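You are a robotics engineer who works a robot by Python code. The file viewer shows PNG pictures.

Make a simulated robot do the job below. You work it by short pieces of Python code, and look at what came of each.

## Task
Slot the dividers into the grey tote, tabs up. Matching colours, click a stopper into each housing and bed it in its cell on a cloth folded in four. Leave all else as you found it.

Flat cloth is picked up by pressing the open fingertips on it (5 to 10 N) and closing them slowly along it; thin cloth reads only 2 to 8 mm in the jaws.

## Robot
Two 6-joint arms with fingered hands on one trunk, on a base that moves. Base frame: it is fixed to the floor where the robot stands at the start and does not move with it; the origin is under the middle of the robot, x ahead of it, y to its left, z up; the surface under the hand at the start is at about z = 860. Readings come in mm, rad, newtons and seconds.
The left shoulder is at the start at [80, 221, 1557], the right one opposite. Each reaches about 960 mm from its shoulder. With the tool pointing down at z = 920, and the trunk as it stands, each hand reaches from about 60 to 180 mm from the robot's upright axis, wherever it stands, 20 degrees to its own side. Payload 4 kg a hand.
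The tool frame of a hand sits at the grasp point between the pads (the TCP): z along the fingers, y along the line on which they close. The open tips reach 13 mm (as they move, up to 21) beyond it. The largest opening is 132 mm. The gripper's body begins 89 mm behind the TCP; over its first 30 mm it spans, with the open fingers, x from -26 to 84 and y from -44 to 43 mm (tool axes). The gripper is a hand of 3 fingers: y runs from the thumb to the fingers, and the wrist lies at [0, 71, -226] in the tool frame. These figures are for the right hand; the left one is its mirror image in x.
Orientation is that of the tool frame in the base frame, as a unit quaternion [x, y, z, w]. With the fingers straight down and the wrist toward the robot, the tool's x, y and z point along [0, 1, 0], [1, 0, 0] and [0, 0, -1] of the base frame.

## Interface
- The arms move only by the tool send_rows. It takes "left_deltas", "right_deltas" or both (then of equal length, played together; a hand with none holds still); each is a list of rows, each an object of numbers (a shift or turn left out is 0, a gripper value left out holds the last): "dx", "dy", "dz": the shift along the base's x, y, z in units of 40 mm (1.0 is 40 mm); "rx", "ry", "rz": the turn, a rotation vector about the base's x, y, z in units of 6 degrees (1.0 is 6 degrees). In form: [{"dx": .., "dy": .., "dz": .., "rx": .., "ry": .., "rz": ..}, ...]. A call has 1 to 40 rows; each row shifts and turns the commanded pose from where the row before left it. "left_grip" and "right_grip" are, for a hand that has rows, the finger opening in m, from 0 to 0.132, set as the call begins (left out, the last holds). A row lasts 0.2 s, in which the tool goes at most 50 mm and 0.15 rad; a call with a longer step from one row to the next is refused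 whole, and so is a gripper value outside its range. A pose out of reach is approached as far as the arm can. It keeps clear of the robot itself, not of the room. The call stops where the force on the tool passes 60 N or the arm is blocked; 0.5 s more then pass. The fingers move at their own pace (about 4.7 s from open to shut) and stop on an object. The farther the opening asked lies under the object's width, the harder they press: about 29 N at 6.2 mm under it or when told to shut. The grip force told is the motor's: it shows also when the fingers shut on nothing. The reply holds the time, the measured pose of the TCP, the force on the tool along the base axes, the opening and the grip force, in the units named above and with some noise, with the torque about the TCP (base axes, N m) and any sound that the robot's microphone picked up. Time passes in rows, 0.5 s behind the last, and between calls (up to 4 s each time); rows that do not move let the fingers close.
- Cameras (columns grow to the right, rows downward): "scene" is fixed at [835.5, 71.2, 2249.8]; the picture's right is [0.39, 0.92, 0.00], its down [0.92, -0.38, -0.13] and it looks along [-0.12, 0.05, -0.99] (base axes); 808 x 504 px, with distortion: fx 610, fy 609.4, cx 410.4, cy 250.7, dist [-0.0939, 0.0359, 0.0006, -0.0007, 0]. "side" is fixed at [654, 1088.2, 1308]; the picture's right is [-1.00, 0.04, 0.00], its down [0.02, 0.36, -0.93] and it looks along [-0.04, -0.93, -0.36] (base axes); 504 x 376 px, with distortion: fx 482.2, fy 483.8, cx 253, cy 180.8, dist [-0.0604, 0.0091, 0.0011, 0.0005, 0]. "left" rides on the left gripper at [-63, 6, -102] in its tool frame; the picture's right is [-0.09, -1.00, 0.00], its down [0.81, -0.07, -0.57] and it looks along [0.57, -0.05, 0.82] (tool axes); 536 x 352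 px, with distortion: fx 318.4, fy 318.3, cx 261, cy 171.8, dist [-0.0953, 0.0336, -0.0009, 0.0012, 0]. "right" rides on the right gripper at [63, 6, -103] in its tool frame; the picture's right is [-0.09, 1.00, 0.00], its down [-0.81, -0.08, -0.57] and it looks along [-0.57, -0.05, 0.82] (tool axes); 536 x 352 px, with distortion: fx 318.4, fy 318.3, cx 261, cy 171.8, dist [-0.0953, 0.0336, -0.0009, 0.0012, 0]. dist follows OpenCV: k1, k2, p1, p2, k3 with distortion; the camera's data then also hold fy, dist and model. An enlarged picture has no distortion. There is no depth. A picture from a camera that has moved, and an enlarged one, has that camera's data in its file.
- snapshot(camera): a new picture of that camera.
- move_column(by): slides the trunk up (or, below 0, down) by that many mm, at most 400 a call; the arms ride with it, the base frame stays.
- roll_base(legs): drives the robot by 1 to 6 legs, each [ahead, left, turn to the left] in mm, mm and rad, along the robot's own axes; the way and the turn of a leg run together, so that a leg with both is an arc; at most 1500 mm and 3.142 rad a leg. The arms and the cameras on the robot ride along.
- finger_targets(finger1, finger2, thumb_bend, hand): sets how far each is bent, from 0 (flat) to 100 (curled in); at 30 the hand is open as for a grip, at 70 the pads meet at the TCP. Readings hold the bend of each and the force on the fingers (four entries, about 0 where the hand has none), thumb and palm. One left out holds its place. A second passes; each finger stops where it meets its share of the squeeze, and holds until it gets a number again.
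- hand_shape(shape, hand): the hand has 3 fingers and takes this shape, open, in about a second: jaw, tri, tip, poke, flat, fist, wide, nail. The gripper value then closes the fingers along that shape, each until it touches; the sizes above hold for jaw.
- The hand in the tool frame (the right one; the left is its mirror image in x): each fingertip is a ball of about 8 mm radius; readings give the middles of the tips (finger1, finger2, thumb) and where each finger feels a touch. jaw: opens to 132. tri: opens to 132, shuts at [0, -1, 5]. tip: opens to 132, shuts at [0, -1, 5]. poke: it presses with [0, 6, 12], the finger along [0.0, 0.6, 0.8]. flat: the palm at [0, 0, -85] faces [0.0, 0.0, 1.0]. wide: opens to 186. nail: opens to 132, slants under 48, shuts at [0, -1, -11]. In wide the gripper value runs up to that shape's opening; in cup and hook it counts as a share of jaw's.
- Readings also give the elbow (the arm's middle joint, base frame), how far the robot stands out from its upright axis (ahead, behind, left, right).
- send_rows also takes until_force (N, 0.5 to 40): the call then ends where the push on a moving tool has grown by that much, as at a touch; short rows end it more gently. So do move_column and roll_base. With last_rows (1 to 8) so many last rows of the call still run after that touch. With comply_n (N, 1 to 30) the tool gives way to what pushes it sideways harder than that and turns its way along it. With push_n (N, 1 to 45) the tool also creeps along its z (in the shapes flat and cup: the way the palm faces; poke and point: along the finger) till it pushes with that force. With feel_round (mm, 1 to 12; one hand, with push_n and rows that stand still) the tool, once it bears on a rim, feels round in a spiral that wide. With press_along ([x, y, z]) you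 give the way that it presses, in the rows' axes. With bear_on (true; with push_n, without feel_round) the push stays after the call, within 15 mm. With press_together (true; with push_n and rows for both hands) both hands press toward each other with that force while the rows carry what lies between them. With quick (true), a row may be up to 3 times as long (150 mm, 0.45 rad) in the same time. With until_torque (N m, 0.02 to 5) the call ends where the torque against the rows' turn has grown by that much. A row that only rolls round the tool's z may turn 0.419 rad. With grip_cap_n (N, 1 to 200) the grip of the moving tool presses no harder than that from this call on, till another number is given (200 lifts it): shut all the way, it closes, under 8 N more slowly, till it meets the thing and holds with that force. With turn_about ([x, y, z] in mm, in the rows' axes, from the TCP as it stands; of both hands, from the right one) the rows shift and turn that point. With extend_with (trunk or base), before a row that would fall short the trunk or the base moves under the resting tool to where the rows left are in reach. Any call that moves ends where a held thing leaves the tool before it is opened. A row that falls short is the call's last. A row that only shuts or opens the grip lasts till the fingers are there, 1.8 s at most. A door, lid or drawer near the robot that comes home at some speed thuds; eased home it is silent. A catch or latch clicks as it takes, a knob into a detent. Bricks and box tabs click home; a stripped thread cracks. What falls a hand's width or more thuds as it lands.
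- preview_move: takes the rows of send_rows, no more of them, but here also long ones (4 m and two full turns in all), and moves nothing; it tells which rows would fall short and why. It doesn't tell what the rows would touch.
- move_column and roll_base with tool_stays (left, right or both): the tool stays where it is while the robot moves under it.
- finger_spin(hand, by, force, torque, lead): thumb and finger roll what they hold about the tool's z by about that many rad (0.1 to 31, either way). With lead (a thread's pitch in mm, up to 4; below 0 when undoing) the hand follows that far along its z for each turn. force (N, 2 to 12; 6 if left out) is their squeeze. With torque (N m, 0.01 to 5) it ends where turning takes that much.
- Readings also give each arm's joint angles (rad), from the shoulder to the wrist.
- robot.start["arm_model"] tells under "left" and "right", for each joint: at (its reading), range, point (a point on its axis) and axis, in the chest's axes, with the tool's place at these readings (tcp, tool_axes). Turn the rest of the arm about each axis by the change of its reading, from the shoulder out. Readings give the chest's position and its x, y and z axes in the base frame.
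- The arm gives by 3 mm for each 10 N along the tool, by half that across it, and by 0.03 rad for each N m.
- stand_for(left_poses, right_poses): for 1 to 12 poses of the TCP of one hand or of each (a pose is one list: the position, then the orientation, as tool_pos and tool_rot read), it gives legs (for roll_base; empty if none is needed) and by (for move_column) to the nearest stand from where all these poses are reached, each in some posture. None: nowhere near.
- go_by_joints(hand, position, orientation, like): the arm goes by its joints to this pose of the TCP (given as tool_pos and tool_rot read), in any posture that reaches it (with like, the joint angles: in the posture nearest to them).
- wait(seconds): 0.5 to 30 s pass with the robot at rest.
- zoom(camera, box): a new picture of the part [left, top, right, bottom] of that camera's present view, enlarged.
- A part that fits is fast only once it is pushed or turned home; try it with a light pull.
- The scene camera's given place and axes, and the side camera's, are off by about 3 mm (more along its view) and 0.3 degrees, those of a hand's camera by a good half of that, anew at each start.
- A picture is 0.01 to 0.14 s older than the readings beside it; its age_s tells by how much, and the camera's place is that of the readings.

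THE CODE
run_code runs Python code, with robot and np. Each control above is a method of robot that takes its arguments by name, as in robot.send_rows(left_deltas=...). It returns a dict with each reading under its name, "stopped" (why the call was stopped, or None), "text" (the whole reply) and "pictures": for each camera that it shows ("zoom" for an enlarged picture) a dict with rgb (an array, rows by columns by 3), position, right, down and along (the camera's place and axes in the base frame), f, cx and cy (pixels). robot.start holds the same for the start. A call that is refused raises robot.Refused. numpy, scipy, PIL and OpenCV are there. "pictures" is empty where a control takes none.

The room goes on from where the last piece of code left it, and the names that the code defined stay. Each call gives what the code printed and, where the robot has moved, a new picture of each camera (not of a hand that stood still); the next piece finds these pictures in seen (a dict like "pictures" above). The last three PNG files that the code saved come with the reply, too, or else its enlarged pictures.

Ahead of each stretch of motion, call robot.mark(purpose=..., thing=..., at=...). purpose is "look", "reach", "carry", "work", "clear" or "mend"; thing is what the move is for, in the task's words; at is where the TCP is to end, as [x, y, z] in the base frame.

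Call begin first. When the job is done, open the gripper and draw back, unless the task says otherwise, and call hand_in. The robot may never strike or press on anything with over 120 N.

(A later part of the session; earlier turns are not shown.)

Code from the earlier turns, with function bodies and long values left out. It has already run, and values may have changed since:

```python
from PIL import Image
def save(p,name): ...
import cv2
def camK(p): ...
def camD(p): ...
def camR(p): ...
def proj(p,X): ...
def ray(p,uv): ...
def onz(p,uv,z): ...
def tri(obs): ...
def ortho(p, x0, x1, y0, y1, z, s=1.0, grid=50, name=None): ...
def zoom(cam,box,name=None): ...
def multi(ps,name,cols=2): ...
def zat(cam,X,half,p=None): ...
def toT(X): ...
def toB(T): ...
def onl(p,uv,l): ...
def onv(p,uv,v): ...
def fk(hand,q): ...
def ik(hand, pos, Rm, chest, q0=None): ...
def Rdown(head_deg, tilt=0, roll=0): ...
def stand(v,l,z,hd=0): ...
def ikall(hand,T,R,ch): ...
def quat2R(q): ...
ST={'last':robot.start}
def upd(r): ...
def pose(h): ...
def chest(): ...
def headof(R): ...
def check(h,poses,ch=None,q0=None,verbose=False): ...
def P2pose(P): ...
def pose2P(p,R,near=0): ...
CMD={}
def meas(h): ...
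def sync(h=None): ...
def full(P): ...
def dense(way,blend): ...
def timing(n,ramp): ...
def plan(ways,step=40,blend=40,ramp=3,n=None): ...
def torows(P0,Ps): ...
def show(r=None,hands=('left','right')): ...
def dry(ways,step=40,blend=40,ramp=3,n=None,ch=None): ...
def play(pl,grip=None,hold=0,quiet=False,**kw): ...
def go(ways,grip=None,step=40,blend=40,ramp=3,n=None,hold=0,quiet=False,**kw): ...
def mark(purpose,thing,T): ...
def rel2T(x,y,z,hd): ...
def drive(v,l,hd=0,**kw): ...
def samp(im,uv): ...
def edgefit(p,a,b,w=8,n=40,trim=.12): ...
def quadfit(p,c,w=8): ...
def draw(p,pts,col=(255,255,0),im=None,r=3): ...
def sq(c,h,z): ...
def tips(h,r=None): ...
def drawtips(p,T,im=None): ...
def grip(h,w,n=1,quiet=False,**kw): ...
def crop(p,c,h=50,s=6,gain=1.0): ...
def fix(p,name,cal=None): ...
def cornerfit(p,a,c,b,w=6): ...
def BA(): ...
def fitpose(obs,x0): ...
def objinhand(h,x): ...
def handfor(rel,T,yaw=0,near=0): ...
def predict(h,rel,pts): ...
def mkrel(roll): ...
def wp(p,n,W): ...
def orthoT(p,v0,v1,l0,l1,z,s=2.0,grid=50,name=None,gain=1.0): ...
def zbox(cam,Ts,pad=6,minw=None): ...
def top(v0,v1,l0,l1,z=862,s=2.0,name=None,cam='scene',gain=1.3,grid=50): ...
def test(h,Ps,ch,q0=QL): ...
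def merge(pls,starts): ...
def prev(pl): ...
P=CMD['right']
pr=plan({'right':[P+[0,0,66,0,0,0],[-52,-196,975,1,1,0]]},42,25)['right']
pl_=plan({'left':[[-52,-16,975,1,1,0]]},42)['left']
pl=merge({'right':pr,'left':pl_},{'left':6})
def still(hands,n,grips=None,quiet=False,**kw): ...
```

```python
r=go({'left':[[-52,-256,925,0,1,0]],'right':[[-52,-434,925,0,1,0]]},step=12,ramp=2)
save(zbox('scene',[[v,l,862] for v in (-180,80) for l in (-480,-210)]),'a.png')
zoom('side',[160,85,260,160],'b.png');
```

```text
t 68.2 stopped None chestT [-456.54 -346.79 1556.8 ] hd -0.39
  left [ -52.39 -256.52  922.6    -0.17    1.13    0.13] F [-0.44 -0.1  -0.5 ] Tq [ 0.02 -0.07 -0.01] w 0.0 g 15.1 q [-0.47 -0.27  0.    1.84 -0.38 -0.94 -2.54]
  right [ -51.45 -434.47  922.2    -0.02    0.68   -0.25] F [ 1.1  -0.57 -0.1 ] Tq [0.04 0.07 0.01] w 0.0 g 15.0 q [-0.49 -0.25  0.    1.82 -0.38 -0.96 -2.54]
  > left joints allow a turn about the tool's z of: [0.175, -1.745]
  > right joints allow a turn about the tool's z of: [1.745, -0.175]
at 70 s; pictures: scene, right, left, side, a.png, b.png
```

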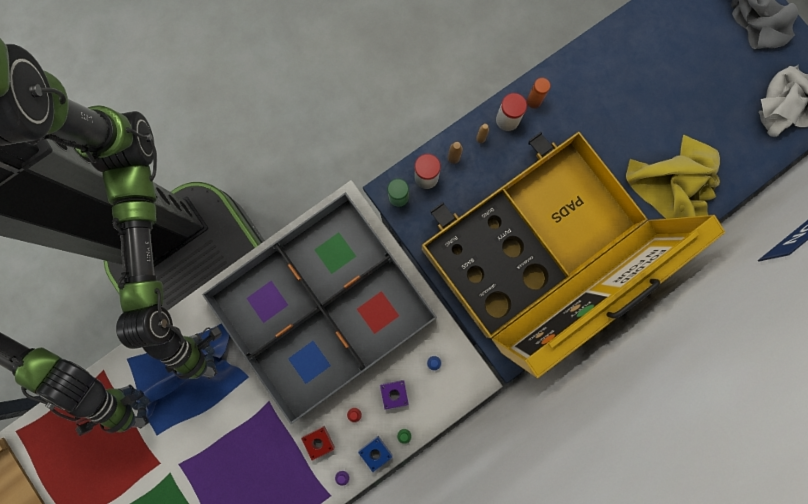

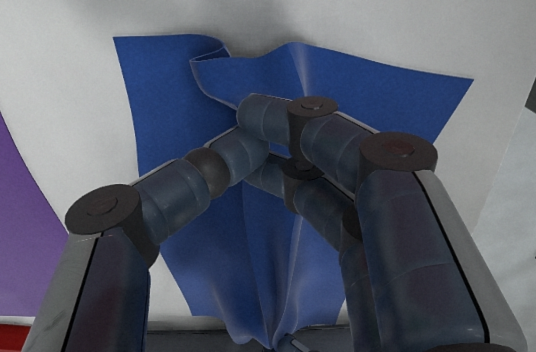

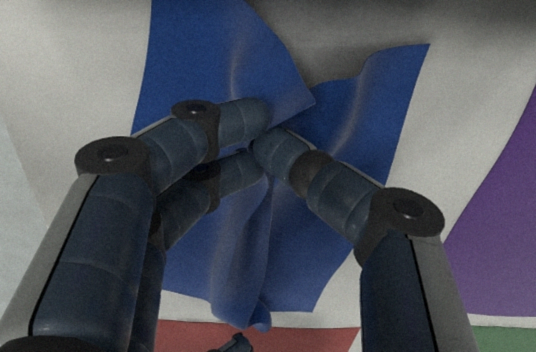

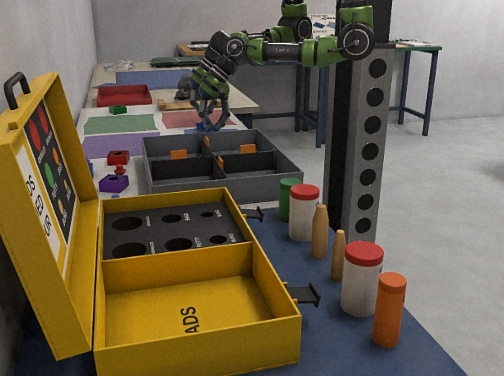

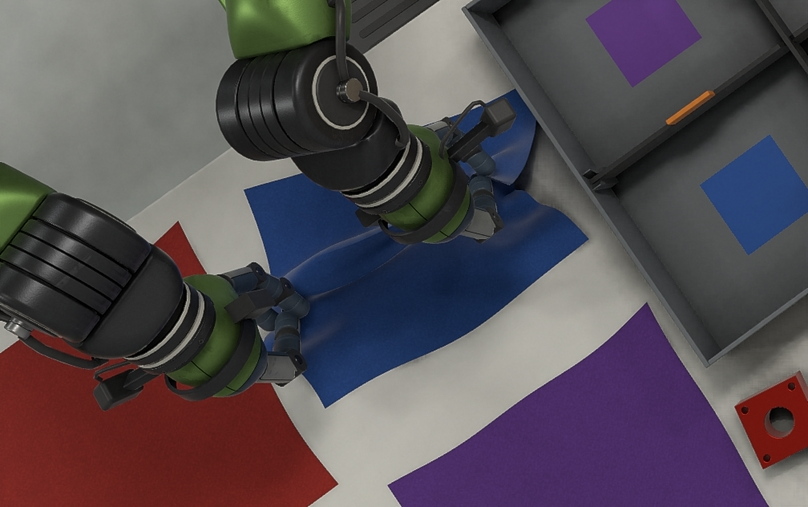

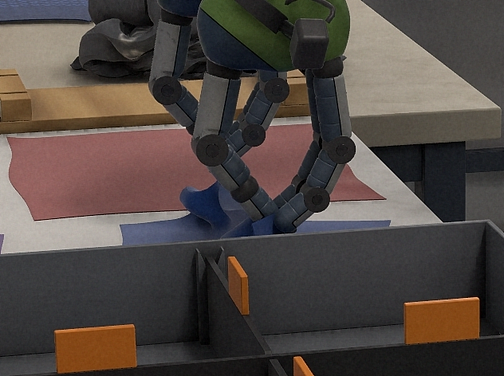

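```python
a=zoom('left',[180,260,320,352]); b=zoom('right',[210,260,350,352]); c=zoom('right',[160,20,360,151]); d=zoom('left',[190,50,390,181])
multi([np.clip(x['rgb']*g,0,255).astype(np.uint8) for x,g in ((a,1.8),(b,1.4),(c,1.3),(d,1.8))],'a.png')
e=zoom('side',[170,95,240,147]); Image.fromarray(cv2.resize(np.clip(e['rgb']*1.5,0,255).astype(np.uint8),None,fx=2,fy=2,interpolation=cv2.INTER_CUBIC)).save('b.png')
e=zoom('scene',[95,340,230,424]); Image.fromarray(np.clip(e['rgb']*1.5,0,255).astype(np.uint8)).save('c.png')
```

```text
at 70 s; pictures: a.png, b.png, c.png
```

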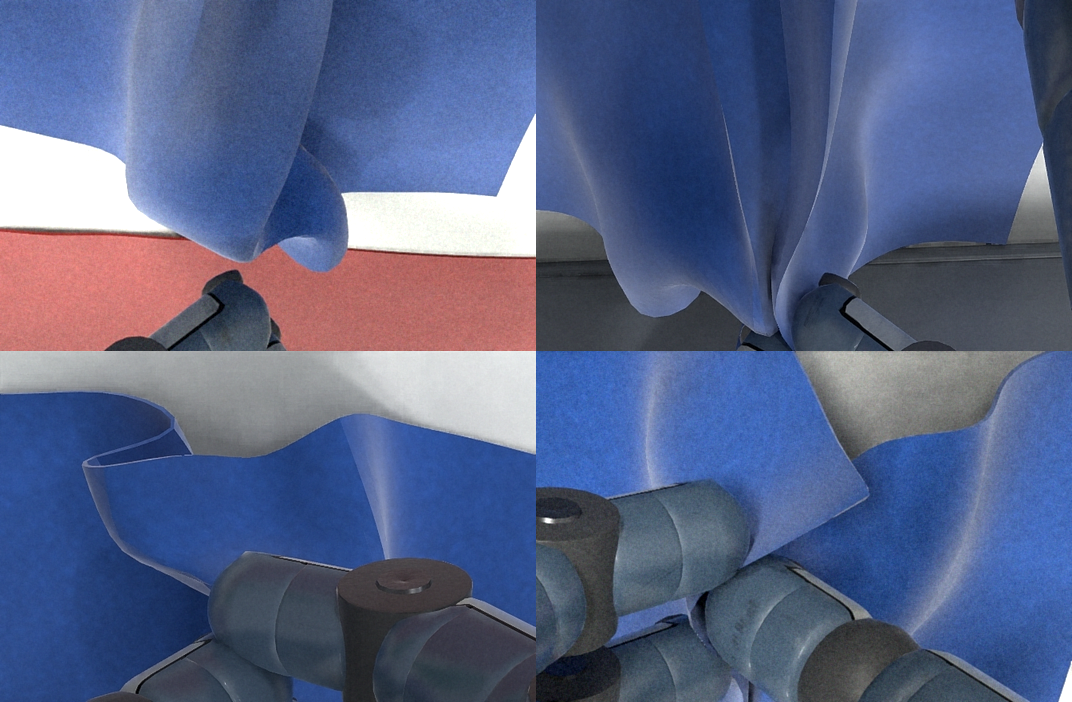

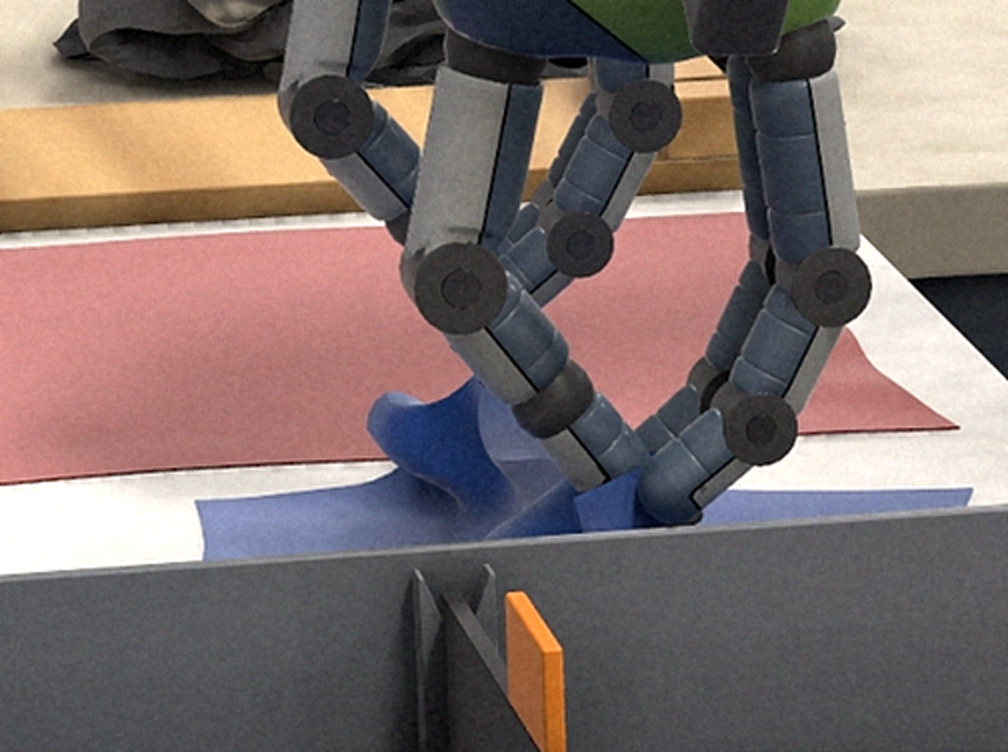

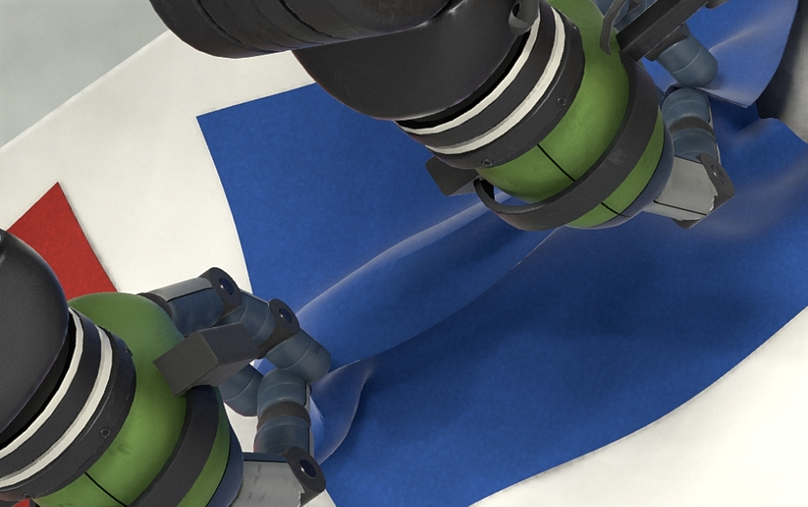

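```python
e=zoom('side',[170,95,240,147]); es=zoom('scene',[95,340,230,424])
A=fix(a,'left'); C=fix(c,'right'); E=fix(e,'side')
print('lobe2',*[toT(t) if i==0 else t for i,t in enumerate(tri([(A,(325,270)),(E,(192,199))]))])
print('lobe2',*[toT(t) if i==0 else t for i,t in enumerate(tri([(A,(325,270)),(C,(88,113))]))])
for l in (-420,-435,-450): print(l,onl(A,[(250,260),(130,190),(325,270),(345,230),(130,160),(300,150)],l))
print('tips',toT(tips('right')))
```

```text
lobe2 [ -29.07 -459.89  886.52] [np.float64(3.614561015499419), np.float64(1.6571545084947472)]
lobe2 [ -27.64 -460.15  887.27] [np.float64(3.9567687273866174), np.float64(5.71239901413646)]
-420 [[ -48.12 -420.    906.36]
 [ -73.53 -420.    892.36]
 [ -33.08 -420.    907.94]
 [ -28.68 -420.    899.56]
 [ -74.27 -420.    885.59]
 [ -37.79 -420.    881.85]]
-435 [[ -47.42 -435.    898.45]
 [ -74.51 -435.    883.52]
 [ -31.38 -435.    900.13]
 [ -26.69 -435.    891.2 ]
 [ -75.3  -435.    876.3 ]
 [ -36.41 -435.    872.31]]
-450 [[ -46.72 -450.    890.53]
 [ -75.49 -450.    874.68]
 [ -29.68 -450.    892.32]
 [ -24.7  -450.    882.84]
 [ -76.33 -450.    867.01]
 [ -35.02 -450.    862.78]]
tips [[ -55.99 -446.15  917.  ]
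 [ -51.4  -422.46  918.15]
 [ -46.13 -434.27  920.16]]
at 70 s; pictures: 112_zoom.png, 113_zoom.png
```

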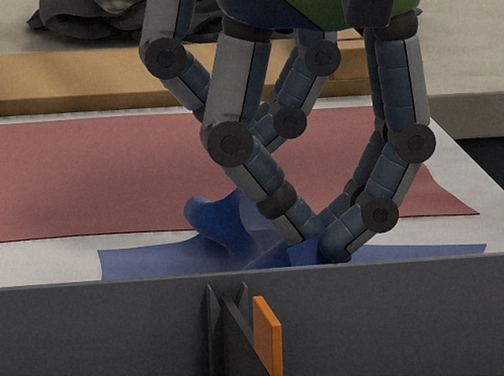

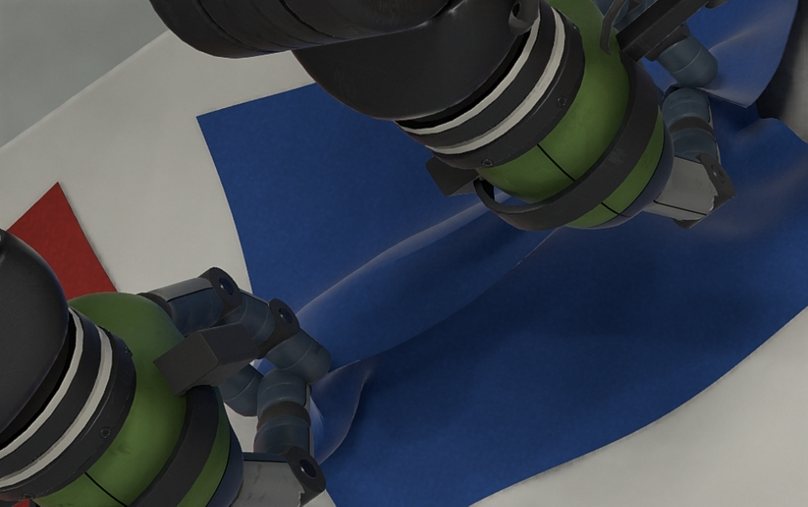

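```python
mark('mend','blue cloth',[-51,-434,875])
r=still(['right'],1,grips=64,quiet=True)
print(r['right_width'])
r=go({'left':[[-52,-256,879,0,1,0]],'right':[[-51,-434,879,0,1,0]]},step=9,ramp=2,hold=1)
save(zbox('scene',[[v,l,862] for v in (-180,80) for l in (-480,-210)]),'a.png')
```

```text
64.0
t 72.6 stopped None chestT [-456.54 -346.79 1556.8 ] hd -0.39
  left [ -51.98 -256.52  876.7    -0.17    1.04    0.2 ] F [-0.2   0.46  1.6 ] Tq [-0.14  0.02 -0.01] w 0.0 g 15.1 q [-0.47 -0.24  0.    1.68 -0.42 -0.82 -2.48]
  right [ -51.18 -434.64  876.7    -0.02    0.68   -0.25] F [0.63 0.06 0.4 ] Tq [ 0.01  0.08 -0.02] w 64.0 g 0.1 q [-0.49 -0.23  0.    1.67 -0.42 -0.84 -2.47]
  > left joints allow a turn about the tool's z of: [0.175, -2.094]
  > right joints allow a turn about the tool's z of: [2.094, -0.175]
at 73 s; pictures: scene, right, left, side, a.png
```

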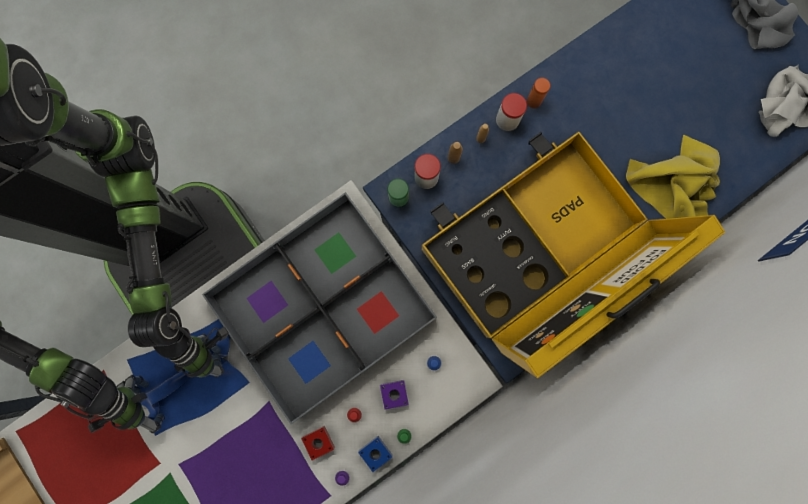

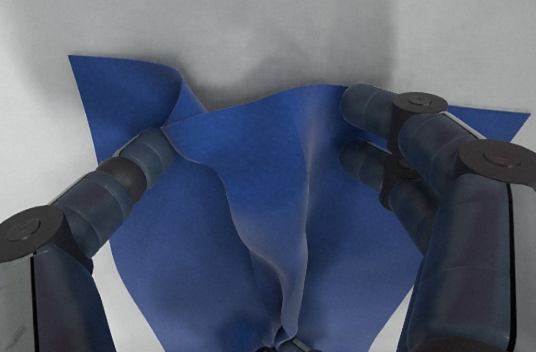

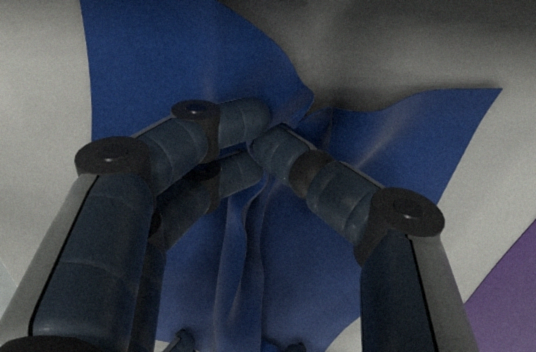

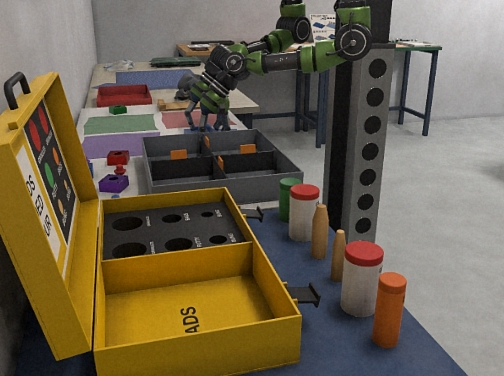

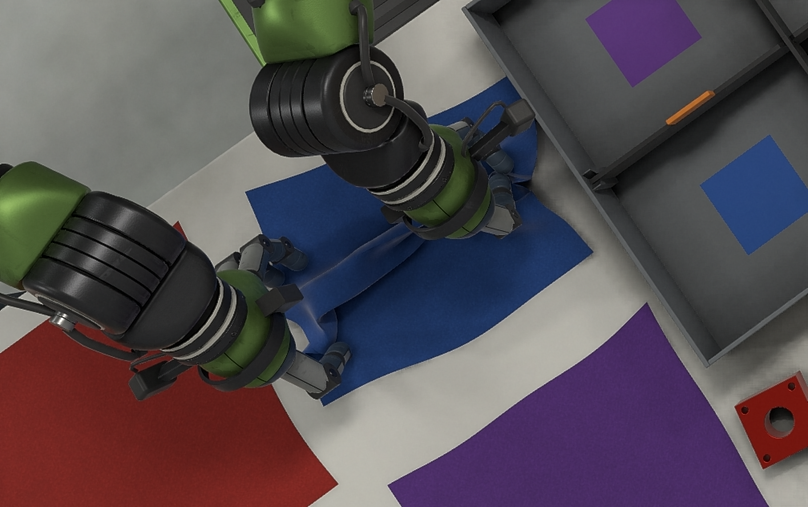

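```python
p=fix(seen['right'],'right'); c=toT(onz(p,[(68,55),(530,114)],862)); print(c)
wr=min(64+250-(c[0,0]-c[1,0]),130); print(wr)
r=upd(robot.send_rows(left_deltas=[dict(dx=0.)]*2,right_deltas=[dict(dx=0.)]*2,push_n=6))
r=upd(robot.send_rows(left_deltas=[dict(dx=0.)]*12,right_deltas=[dict(dx=0.)]*12,left_grip=0.062,right_grip=wr/1000,push_n=6)); show(r)
save(zbox('scene',[[v,l,862] for v in (-180,80) for l in (-480,-210)]),'a.png')
```

```text
[[  15.06 -472.83  862.  ]
 [-165.81 -432.96  862.  ]]
130
t 77.3 stopped None chestT [-457.39 -346.9  1556.8 ] hd -0.39
  left [ -51.8  -257.07  875.6    -0.34    0.73    0.  ] F [-0.24 -0.15  7.2 ] Tq [0.1  0.2  0.02] w 64.0 g 0.1 q [-0.47 -0.24  0.    1.68 -0.41 -0.83 -2.48]
  right [ -50.33 -434.53  874.     -0.02    0.27   -0.21] F [ 1.51 -0.15  4.9 ] Tq [ 0.1   0.39 -0.03] w 128.3 g 0.1 q [-0.48 -0.22  0.    1.66 -0.41 -0.83 -2.48]
  > left joints allow a turn about the tool's z of: [0.175, -2.094]
  > right joints allow a turn about the tool's z of: [2.094, -0.175]
at 77 s; pictures: scene, right, left, side, a.png
```

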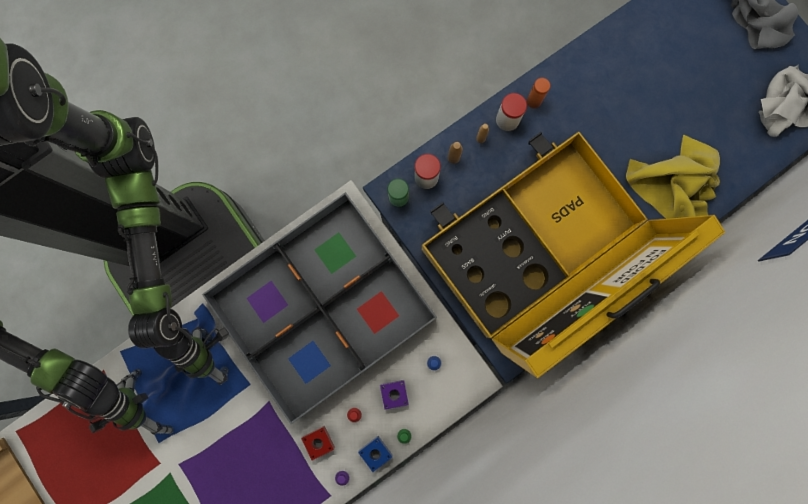

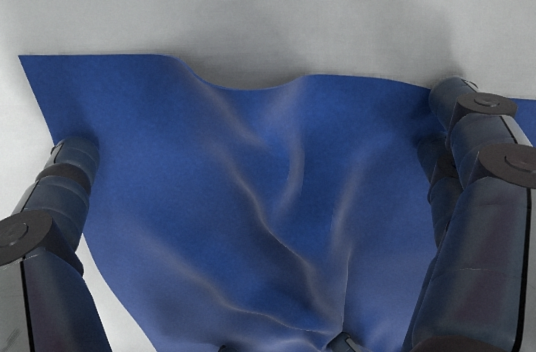

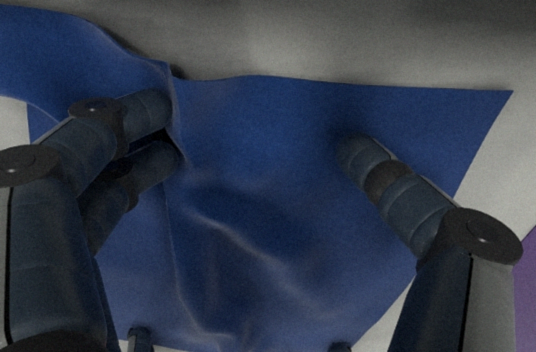

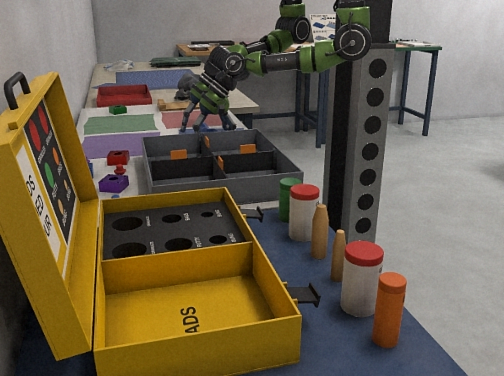

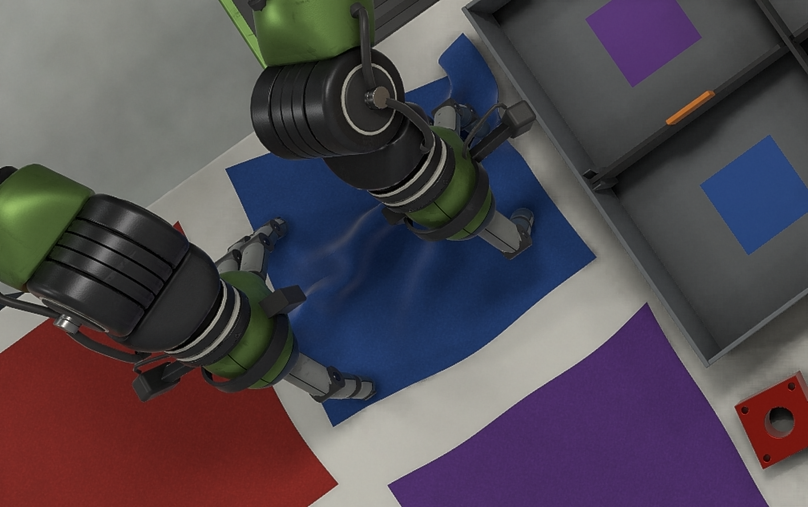

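```python
def g(p,k=1.5): return np.clip(np.asarray(p['rgb']).astype(np.float32)*k,0,255).astype(np.uint8)
a=zoom('left',[60,30,260,200]); b=zoom('right',[240,260,400,352]); c=zoom('scene',[160,280,260,380])
multi([g(a,2.2),g(b,1.5)],'a.png'); Image.fromarray(g(c,1.6)).save('b.png')
print(ST['last']['left_fingertips'],ST['last']['left_finger forces'])
top(-220,120,-520,-170,s=2.5,name='c.png');
```

```text
[[-11.4, 41.2, 5.3], [12.4, 41.2, 3.8], [-0.1, -39.9, 4.1]] [0.1, 0.0, 0.0, 0.0, 0.0, 0.0]
at 77 s; pictures: a.png, b.png, c.png
```

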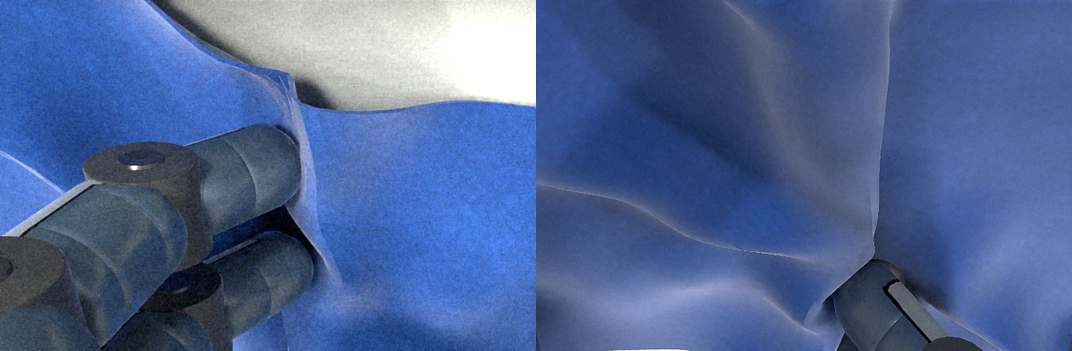

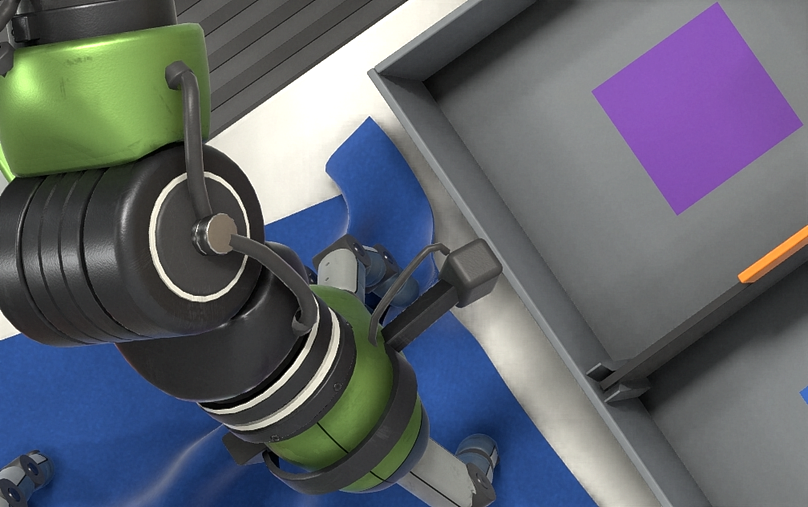

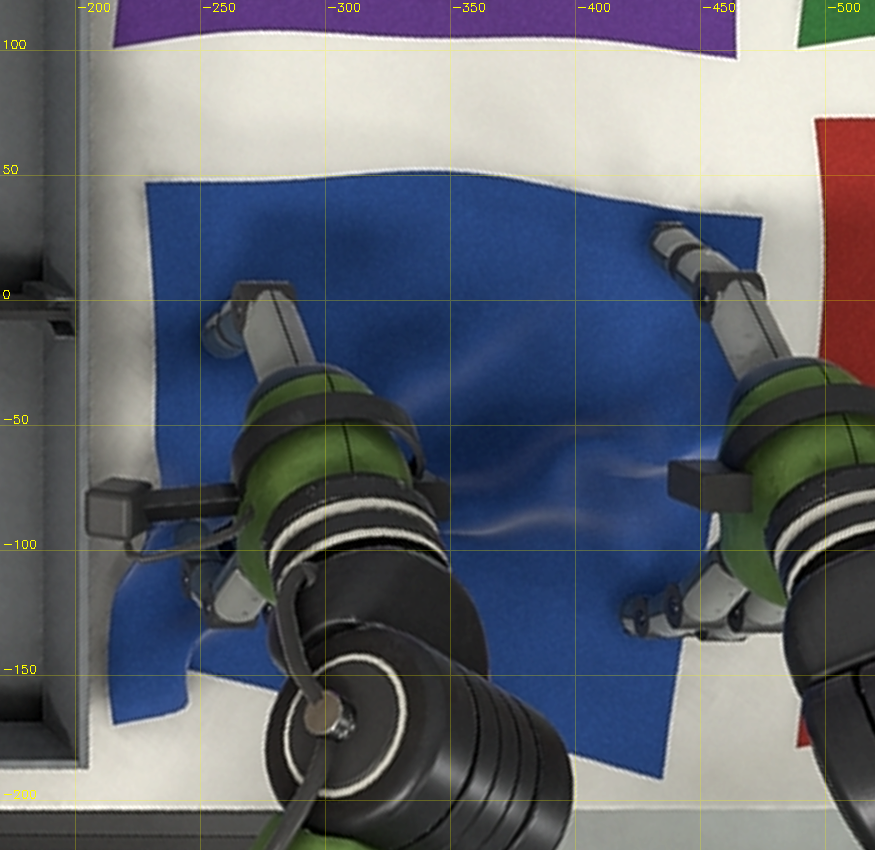

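```python
sync()
r=go({'left':[[-60,-258,925,0,1,0]],'right':[[-64,-425,925,0,1,0]]},step=14,ramp=2,hold=1)
top(-220,120,-520,-170,s=2.5,name='c.png')
multi([orthoT(fix(robot.snapshot(camera=h)['pictures'][h],h),-220,120,-520,-170,862,1.6,gain=k) for h,k in (('left',2),('right',1.3))],'a.png')
```

```text
t 79.1 stopped None chestT [-456.85 -346.82 1556.8 ] hd -0.39
  left [ -59.99 -257.4   922.5     0.24    0.97    0.11] F [-0.53 -0.49 -0.7 ] Tq [ 0.07 -0.09  0.01] w 61.6 g 0.0 q [-0.49 -0.28  0.    1.85 -0.39 -0.95 -2.51]
  right [ -64.53 -425.44  922.8    -0.01    1.77    0.21] F [-0.13  0.75  0.2 ] Tq [-0.1  -0.05 -0.02] w 129.1 g 0.1 q [-0.55 -0.27  0.    1.84 -0.44 -0.96 -2.46]
  > left joints allow a turn about the tool's z of: [0.175, -1.745]
  > right joints allow a turn about the tool's z of: [1.571, -0.349]
at 79 s; pictures: scene, right, left, side, c.png, a.png
```

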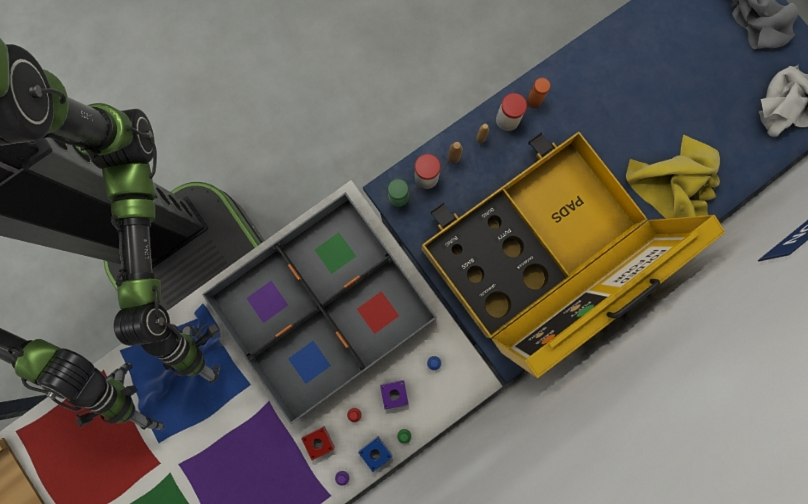

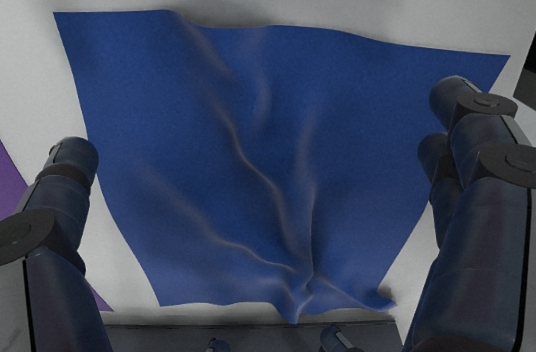

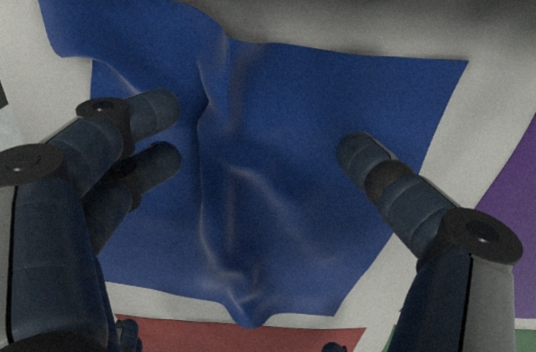

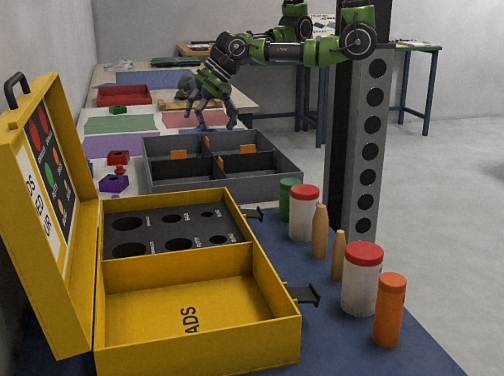

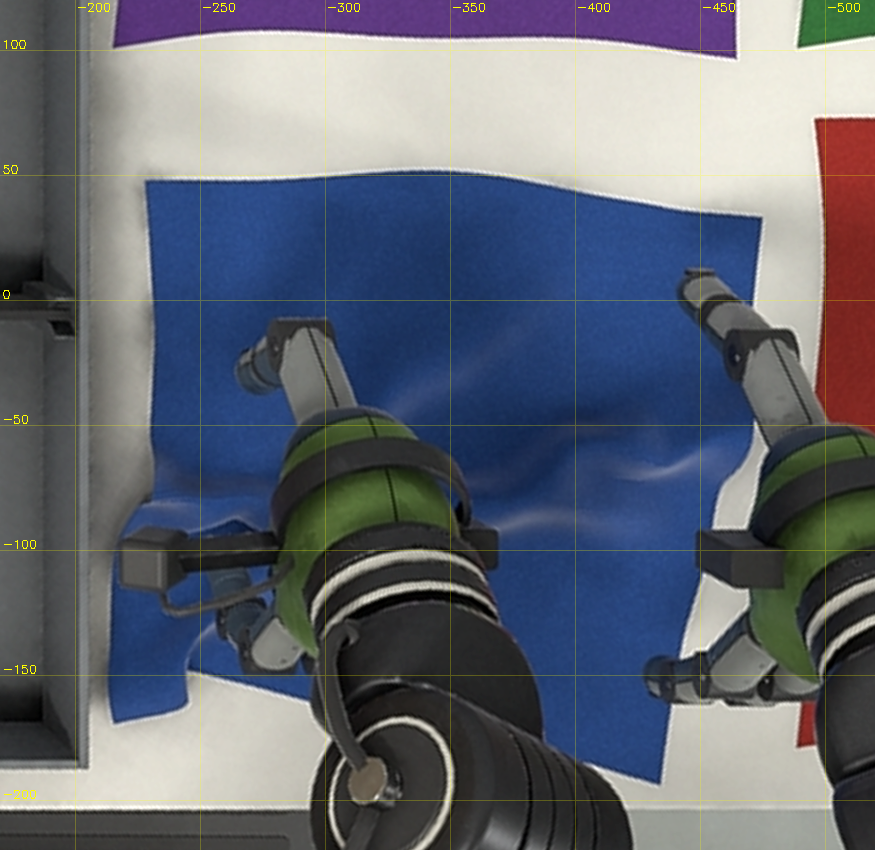

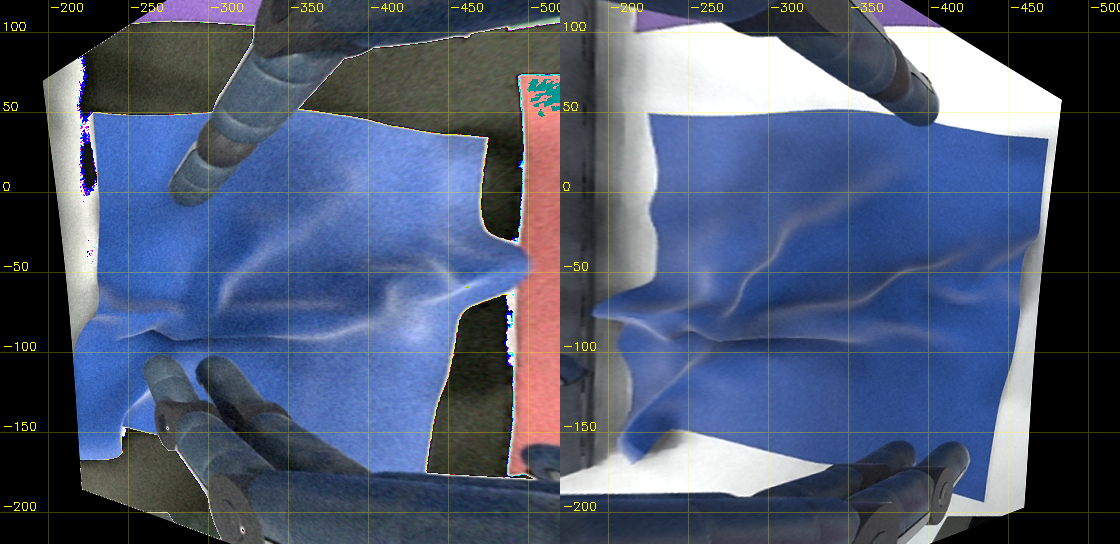

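```python
sync()
mark('reach','blue cloth',[-75,-420,875])
r=go({'right':[[-73,-421,915,-4,1.5,0]]},grip={'right':72},n=8,quiet=True)
r=go({'left':[[-59.5,-258,880,0,1.5,0]],'right':[[-75,-420,880,-5,1.5,0]]},step=14,ramp=2,quiet=True)
r=still(['left','right'],3,push_n=7)
mark('work','blue cloth',[-75,-420,875])
r=still(['left','right'],8,grips=24,push_n=7,grip_cap_n=25)
zoom('side',[170,95,240,147],'b.png');
```

```text
t 84.0 stopped None chestT [-457.83 -346.59 1557.  ] hd -0.39
  left [ -59.1  -258.84  875.6     0.15    1.47    0.01] F [-1.35  1.24  6.1 ] Tq [-0.03  0.11 -0.03] w 61.6 g 0.1 q [-0.5  -0.26  0.    1.69 -0.45 -0.83 -2.43]
  right [ -74.75 -419.54  875.9    -5.14    1.23   -0.16] F [-0.24 -0.15  6.7 ] Tq [ 0.08  0.25 -0.02] w 71.8 g 0.1 q [-0.6  -0.25  0.    1.69 -0.55 -0.91 -2.24]
  > left joints allow a turn about the tool's z of: [0.349, -2.094]
  > right joints allow a turn about the tool's z of: [1.92, -0.349]
   left tips [[-12.5, 38.9, 4.8], [12.2, 39.3, 4.4], [-0.1, -39.9, 4.1]] ff [0.1, 0.0, 0.0, 0.0, 0.1, 0.0]
   right tips [[12.0, 44.4, 4.6], [-11.8, 43.8, 5.0], [-0.6, -44.9, 4.4]] ff [0.0, 0.0, 0.0, 0.0, 0.0, 0.0]
t 87.4 stopped None chestT [-457.8  -346.91 1556.8 ] hd -0.39
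  left [ -58.45 -258.69  873.7     0.24    1.79    0.05] F [-0.38 -0.32  7.1 ] Tq [-0.11 -0.12  0.  ] w 11.3 g 0.6 q [-0.5  -0.26  0.    1.68 -0.46 -0.81 -2.42]
  right [ -74.4  -419.82  874.1    -5.14    1.56   -0.3 ] F [0.09 0.39 7.  ] Tq [ 0.03  0.01 -0.02] w 11.7 g 0.6 q [-0.6  -0.26  0.    1.68 -0.56 -0.9  -2.22]
  > left joints allow a turn about the tool's z of: [0.349, -2.094]
  > right joints allow a turn about the tool's z of: [1.92, -0.349]
   left tips [[-12.2, 11.3, 3.8], [12.4, 10.0, 3.4], [-0.2, -11.3, 3.0]] ff [0.0, 0.0, 0.0, 0.0, 0.0, 0.0]
   right tips [[12.2, 12.4, 4.5], [-11.9, 11.9, 3.3], [-0.4, -10.3, 3.6]] ff [0.0, 0.0, 0.0, 0.1, 0.0, 0.0]
at 87 s; pictures: scene, right, left, side, b.png
```

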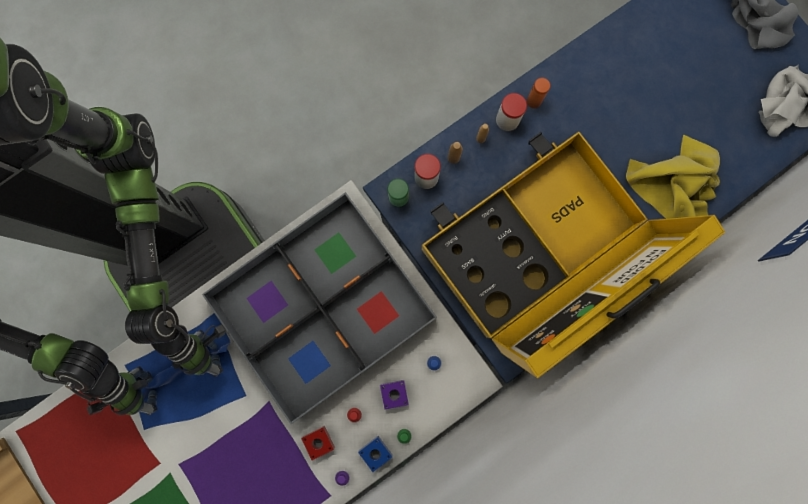

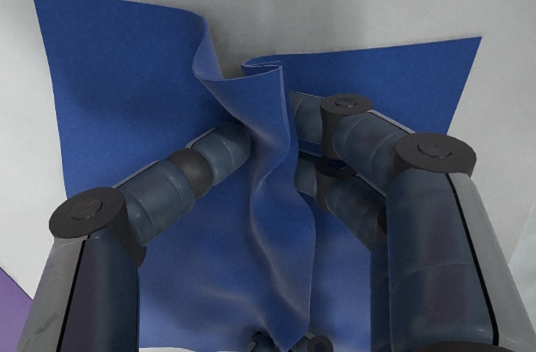

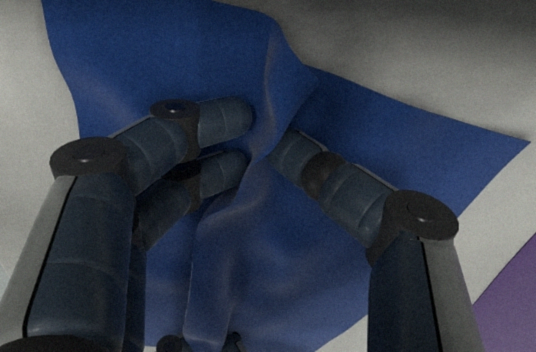

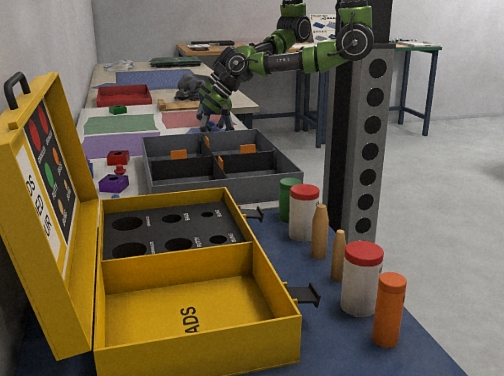

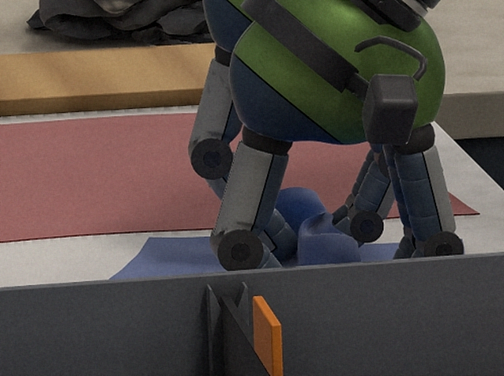

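```python
r=still(['left','right'],3,grips=0,push_n=6,grip_cap_n=25)
for h in ('left','right'): CMD[h][2]-=2
r=go({'left':[[-55,-259,930,0,1.5,0],[-30,-262,975,0,1.5,0]],'right':[[-68,-420,930,-4,1.5,0],[-30,-424,975,-1,1.5,0]]},step=14,ramp=2)
zoom('side',[160,85,260,160],'b.png')
save(zbox('scene',[[v,l,862] for v in (-180,80) for l in (-480,-210)]),'a.png')
```

```text
t 88.5 stopped None chestT [-457.87 -346.79 1556.9 ] hd -0.39
  left [ -59.33 -258.07  872.2     0.24    1.7     0.12] F [-0.38 -0.32  4.4 ] Tq [-0.07 -0.03  0.01] w 7.8 g 24.9 q [-0.5  -0.26  0.    1.68 -0.46 -0.81 -2.42]
  right [ -75.45 -419.89  872.3    -5.06    1.64   -0.21] F [ 0.81 -0.5   6.2 ] Tq [0.11 0.12 0.03] w 7.8 g 25.3 q [-0.6  -0.26  0.    1.68 -0.56 -0.9  -2.22]
  > left joints allow a turn about the tool's z of: [0.349, -2.094]
  > right joints allow a turn about the tool's z of: [1.92, -0.349]
   left tips [[-12.3, 6.6, 3.7], [11.4, 7.1, 3.4], [-0.2, -5.8, 1.4]] ff [0.0, 0.0, 0.1, 0.0, 0.0, 0.1]
   right tips [[11.9, 6.9, 1.9], [-12.4, 6.6, 3.3], [0.1, -3.9, 0.5]] ff [0.0, 0.0, 0.0, 0.1, 0.0, 0.0]
t 91.3 stopped None chestT [-456.42 -346.72 1556.8 ] hd -0.39
  left [ -29.64 -261.98  974.6     0.24    1.63    0.03] F [-0.46  0.21 -0.1 ] Tq [-0.05 -0.08 -0.02] w 7.0 g 25.4 q [-0.46 -0.21  0.    1.94 -0.35 -1.08 -2.61]
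  right [ -29.79 -423.65  974.5    -1.16    1.34   -0.35] F [ 0.07 -0.12  0.1 ] Tq [ 0.03 -0.02 -0.02] w 7.4 g 25.7 q [-0.5  -0.19  0.    1.93 -0.36 -1.1  -2.57]
  > left joints allow a turn about the tool's z of: [0.175, -1.571]
  > right joints allow a turn about the tool's z of: [1.396, -0.175]
at 92 s; pictures: scene, right, left, side, b.png, a.png
```

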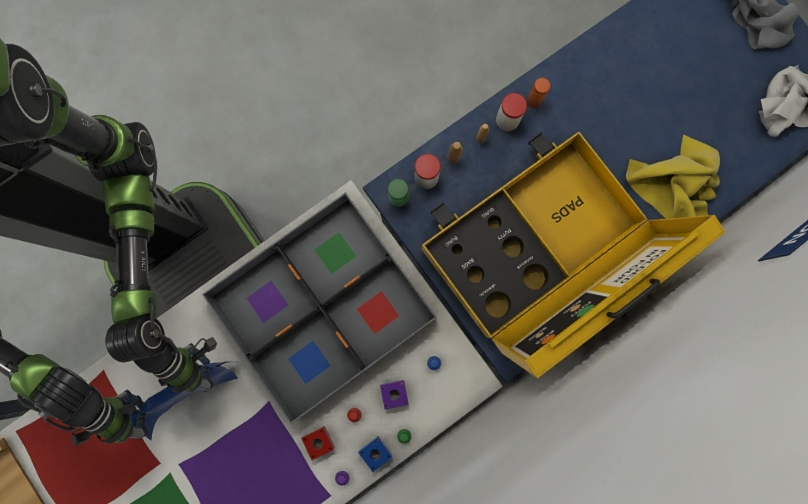

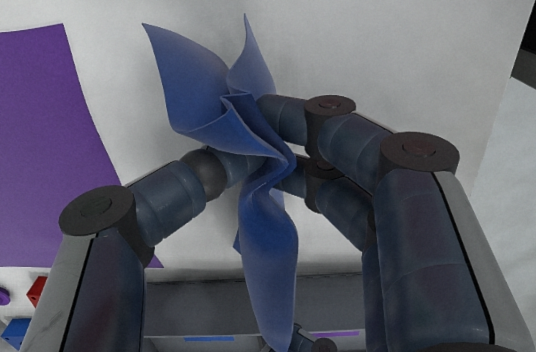

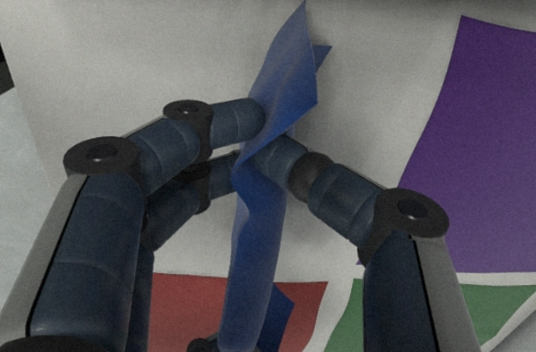

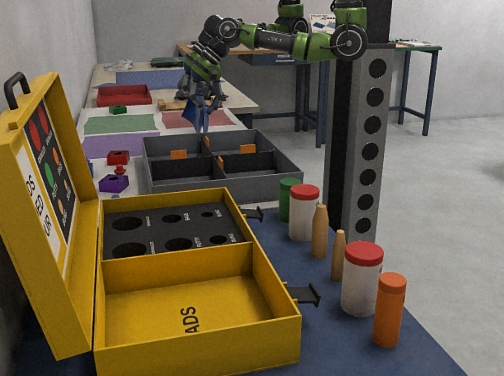

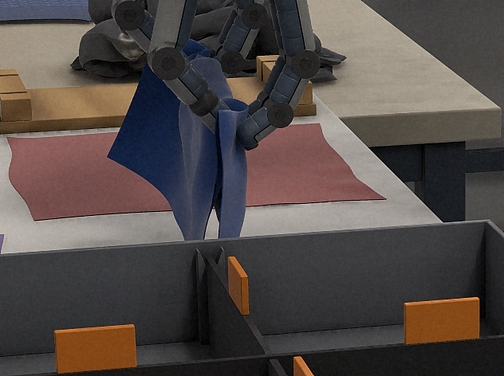

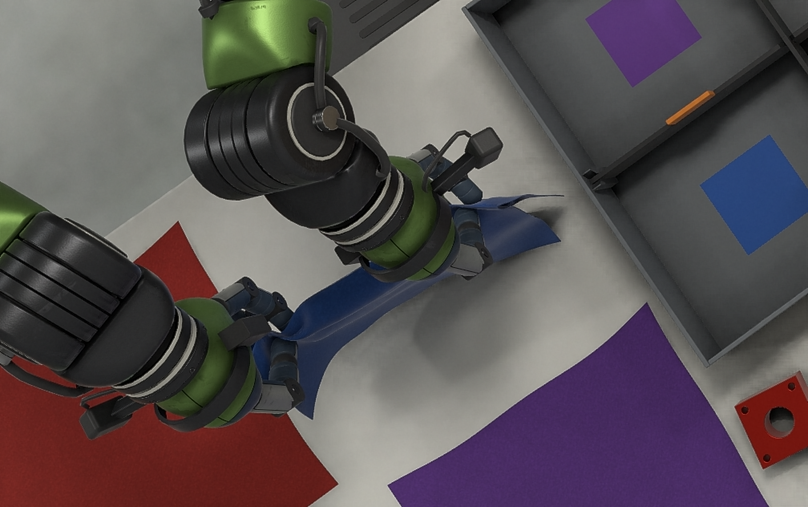

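```python
SC=zbox('scene',[[v,l,862] for v in (-180,80) for l in (-480,-210)]); SD=fix(zoom('side',[160,85,260,160]),'side')
Lp=fix(seen['left'],'left'); Rp=fix(seen['right'],'right')
def T3(obs):
    X,e=tri(obs); return toT(X),np.round(e,1)
print('far right',*T3([(Rp,(141,23)),(SC,(314,419)),(SD,(107,156))]))
print('near left',*T3([(Lp,(305,1)),(SC,(565,196))]))
print('far left',*T3([(Lp,(333,46)),(SC,(560,241))]))
for z in (870,885,900): print('near right',toT(onz(Rp,[(246,13)],z)))
a=zoom('right',[110,0,350,230]); b=zoom('left',[190,0,400,200]); c=zoom('left',[170,220,370,352]); d=zoom('right',[170,200,400,352])
multi([g(a,1.4),g(b,2),g(d,1.4),g(c,2)],'a.png')
```

```text
far right [  23.82 -462.99  911.37] [2.  1.3 1.2]
near left [  -5.77 -217.32  880.87] [1.9 1.3]
far left [  19.65 -243.79  866.76] [0.4 0.3]
near right [[ -24.64 -455.98  870.  ]]
near right [[ -25.82 -458.09  885.  ]]
near right [[ -27.  -460.2  900. ]]
at 92 s; pictures: a.png
```

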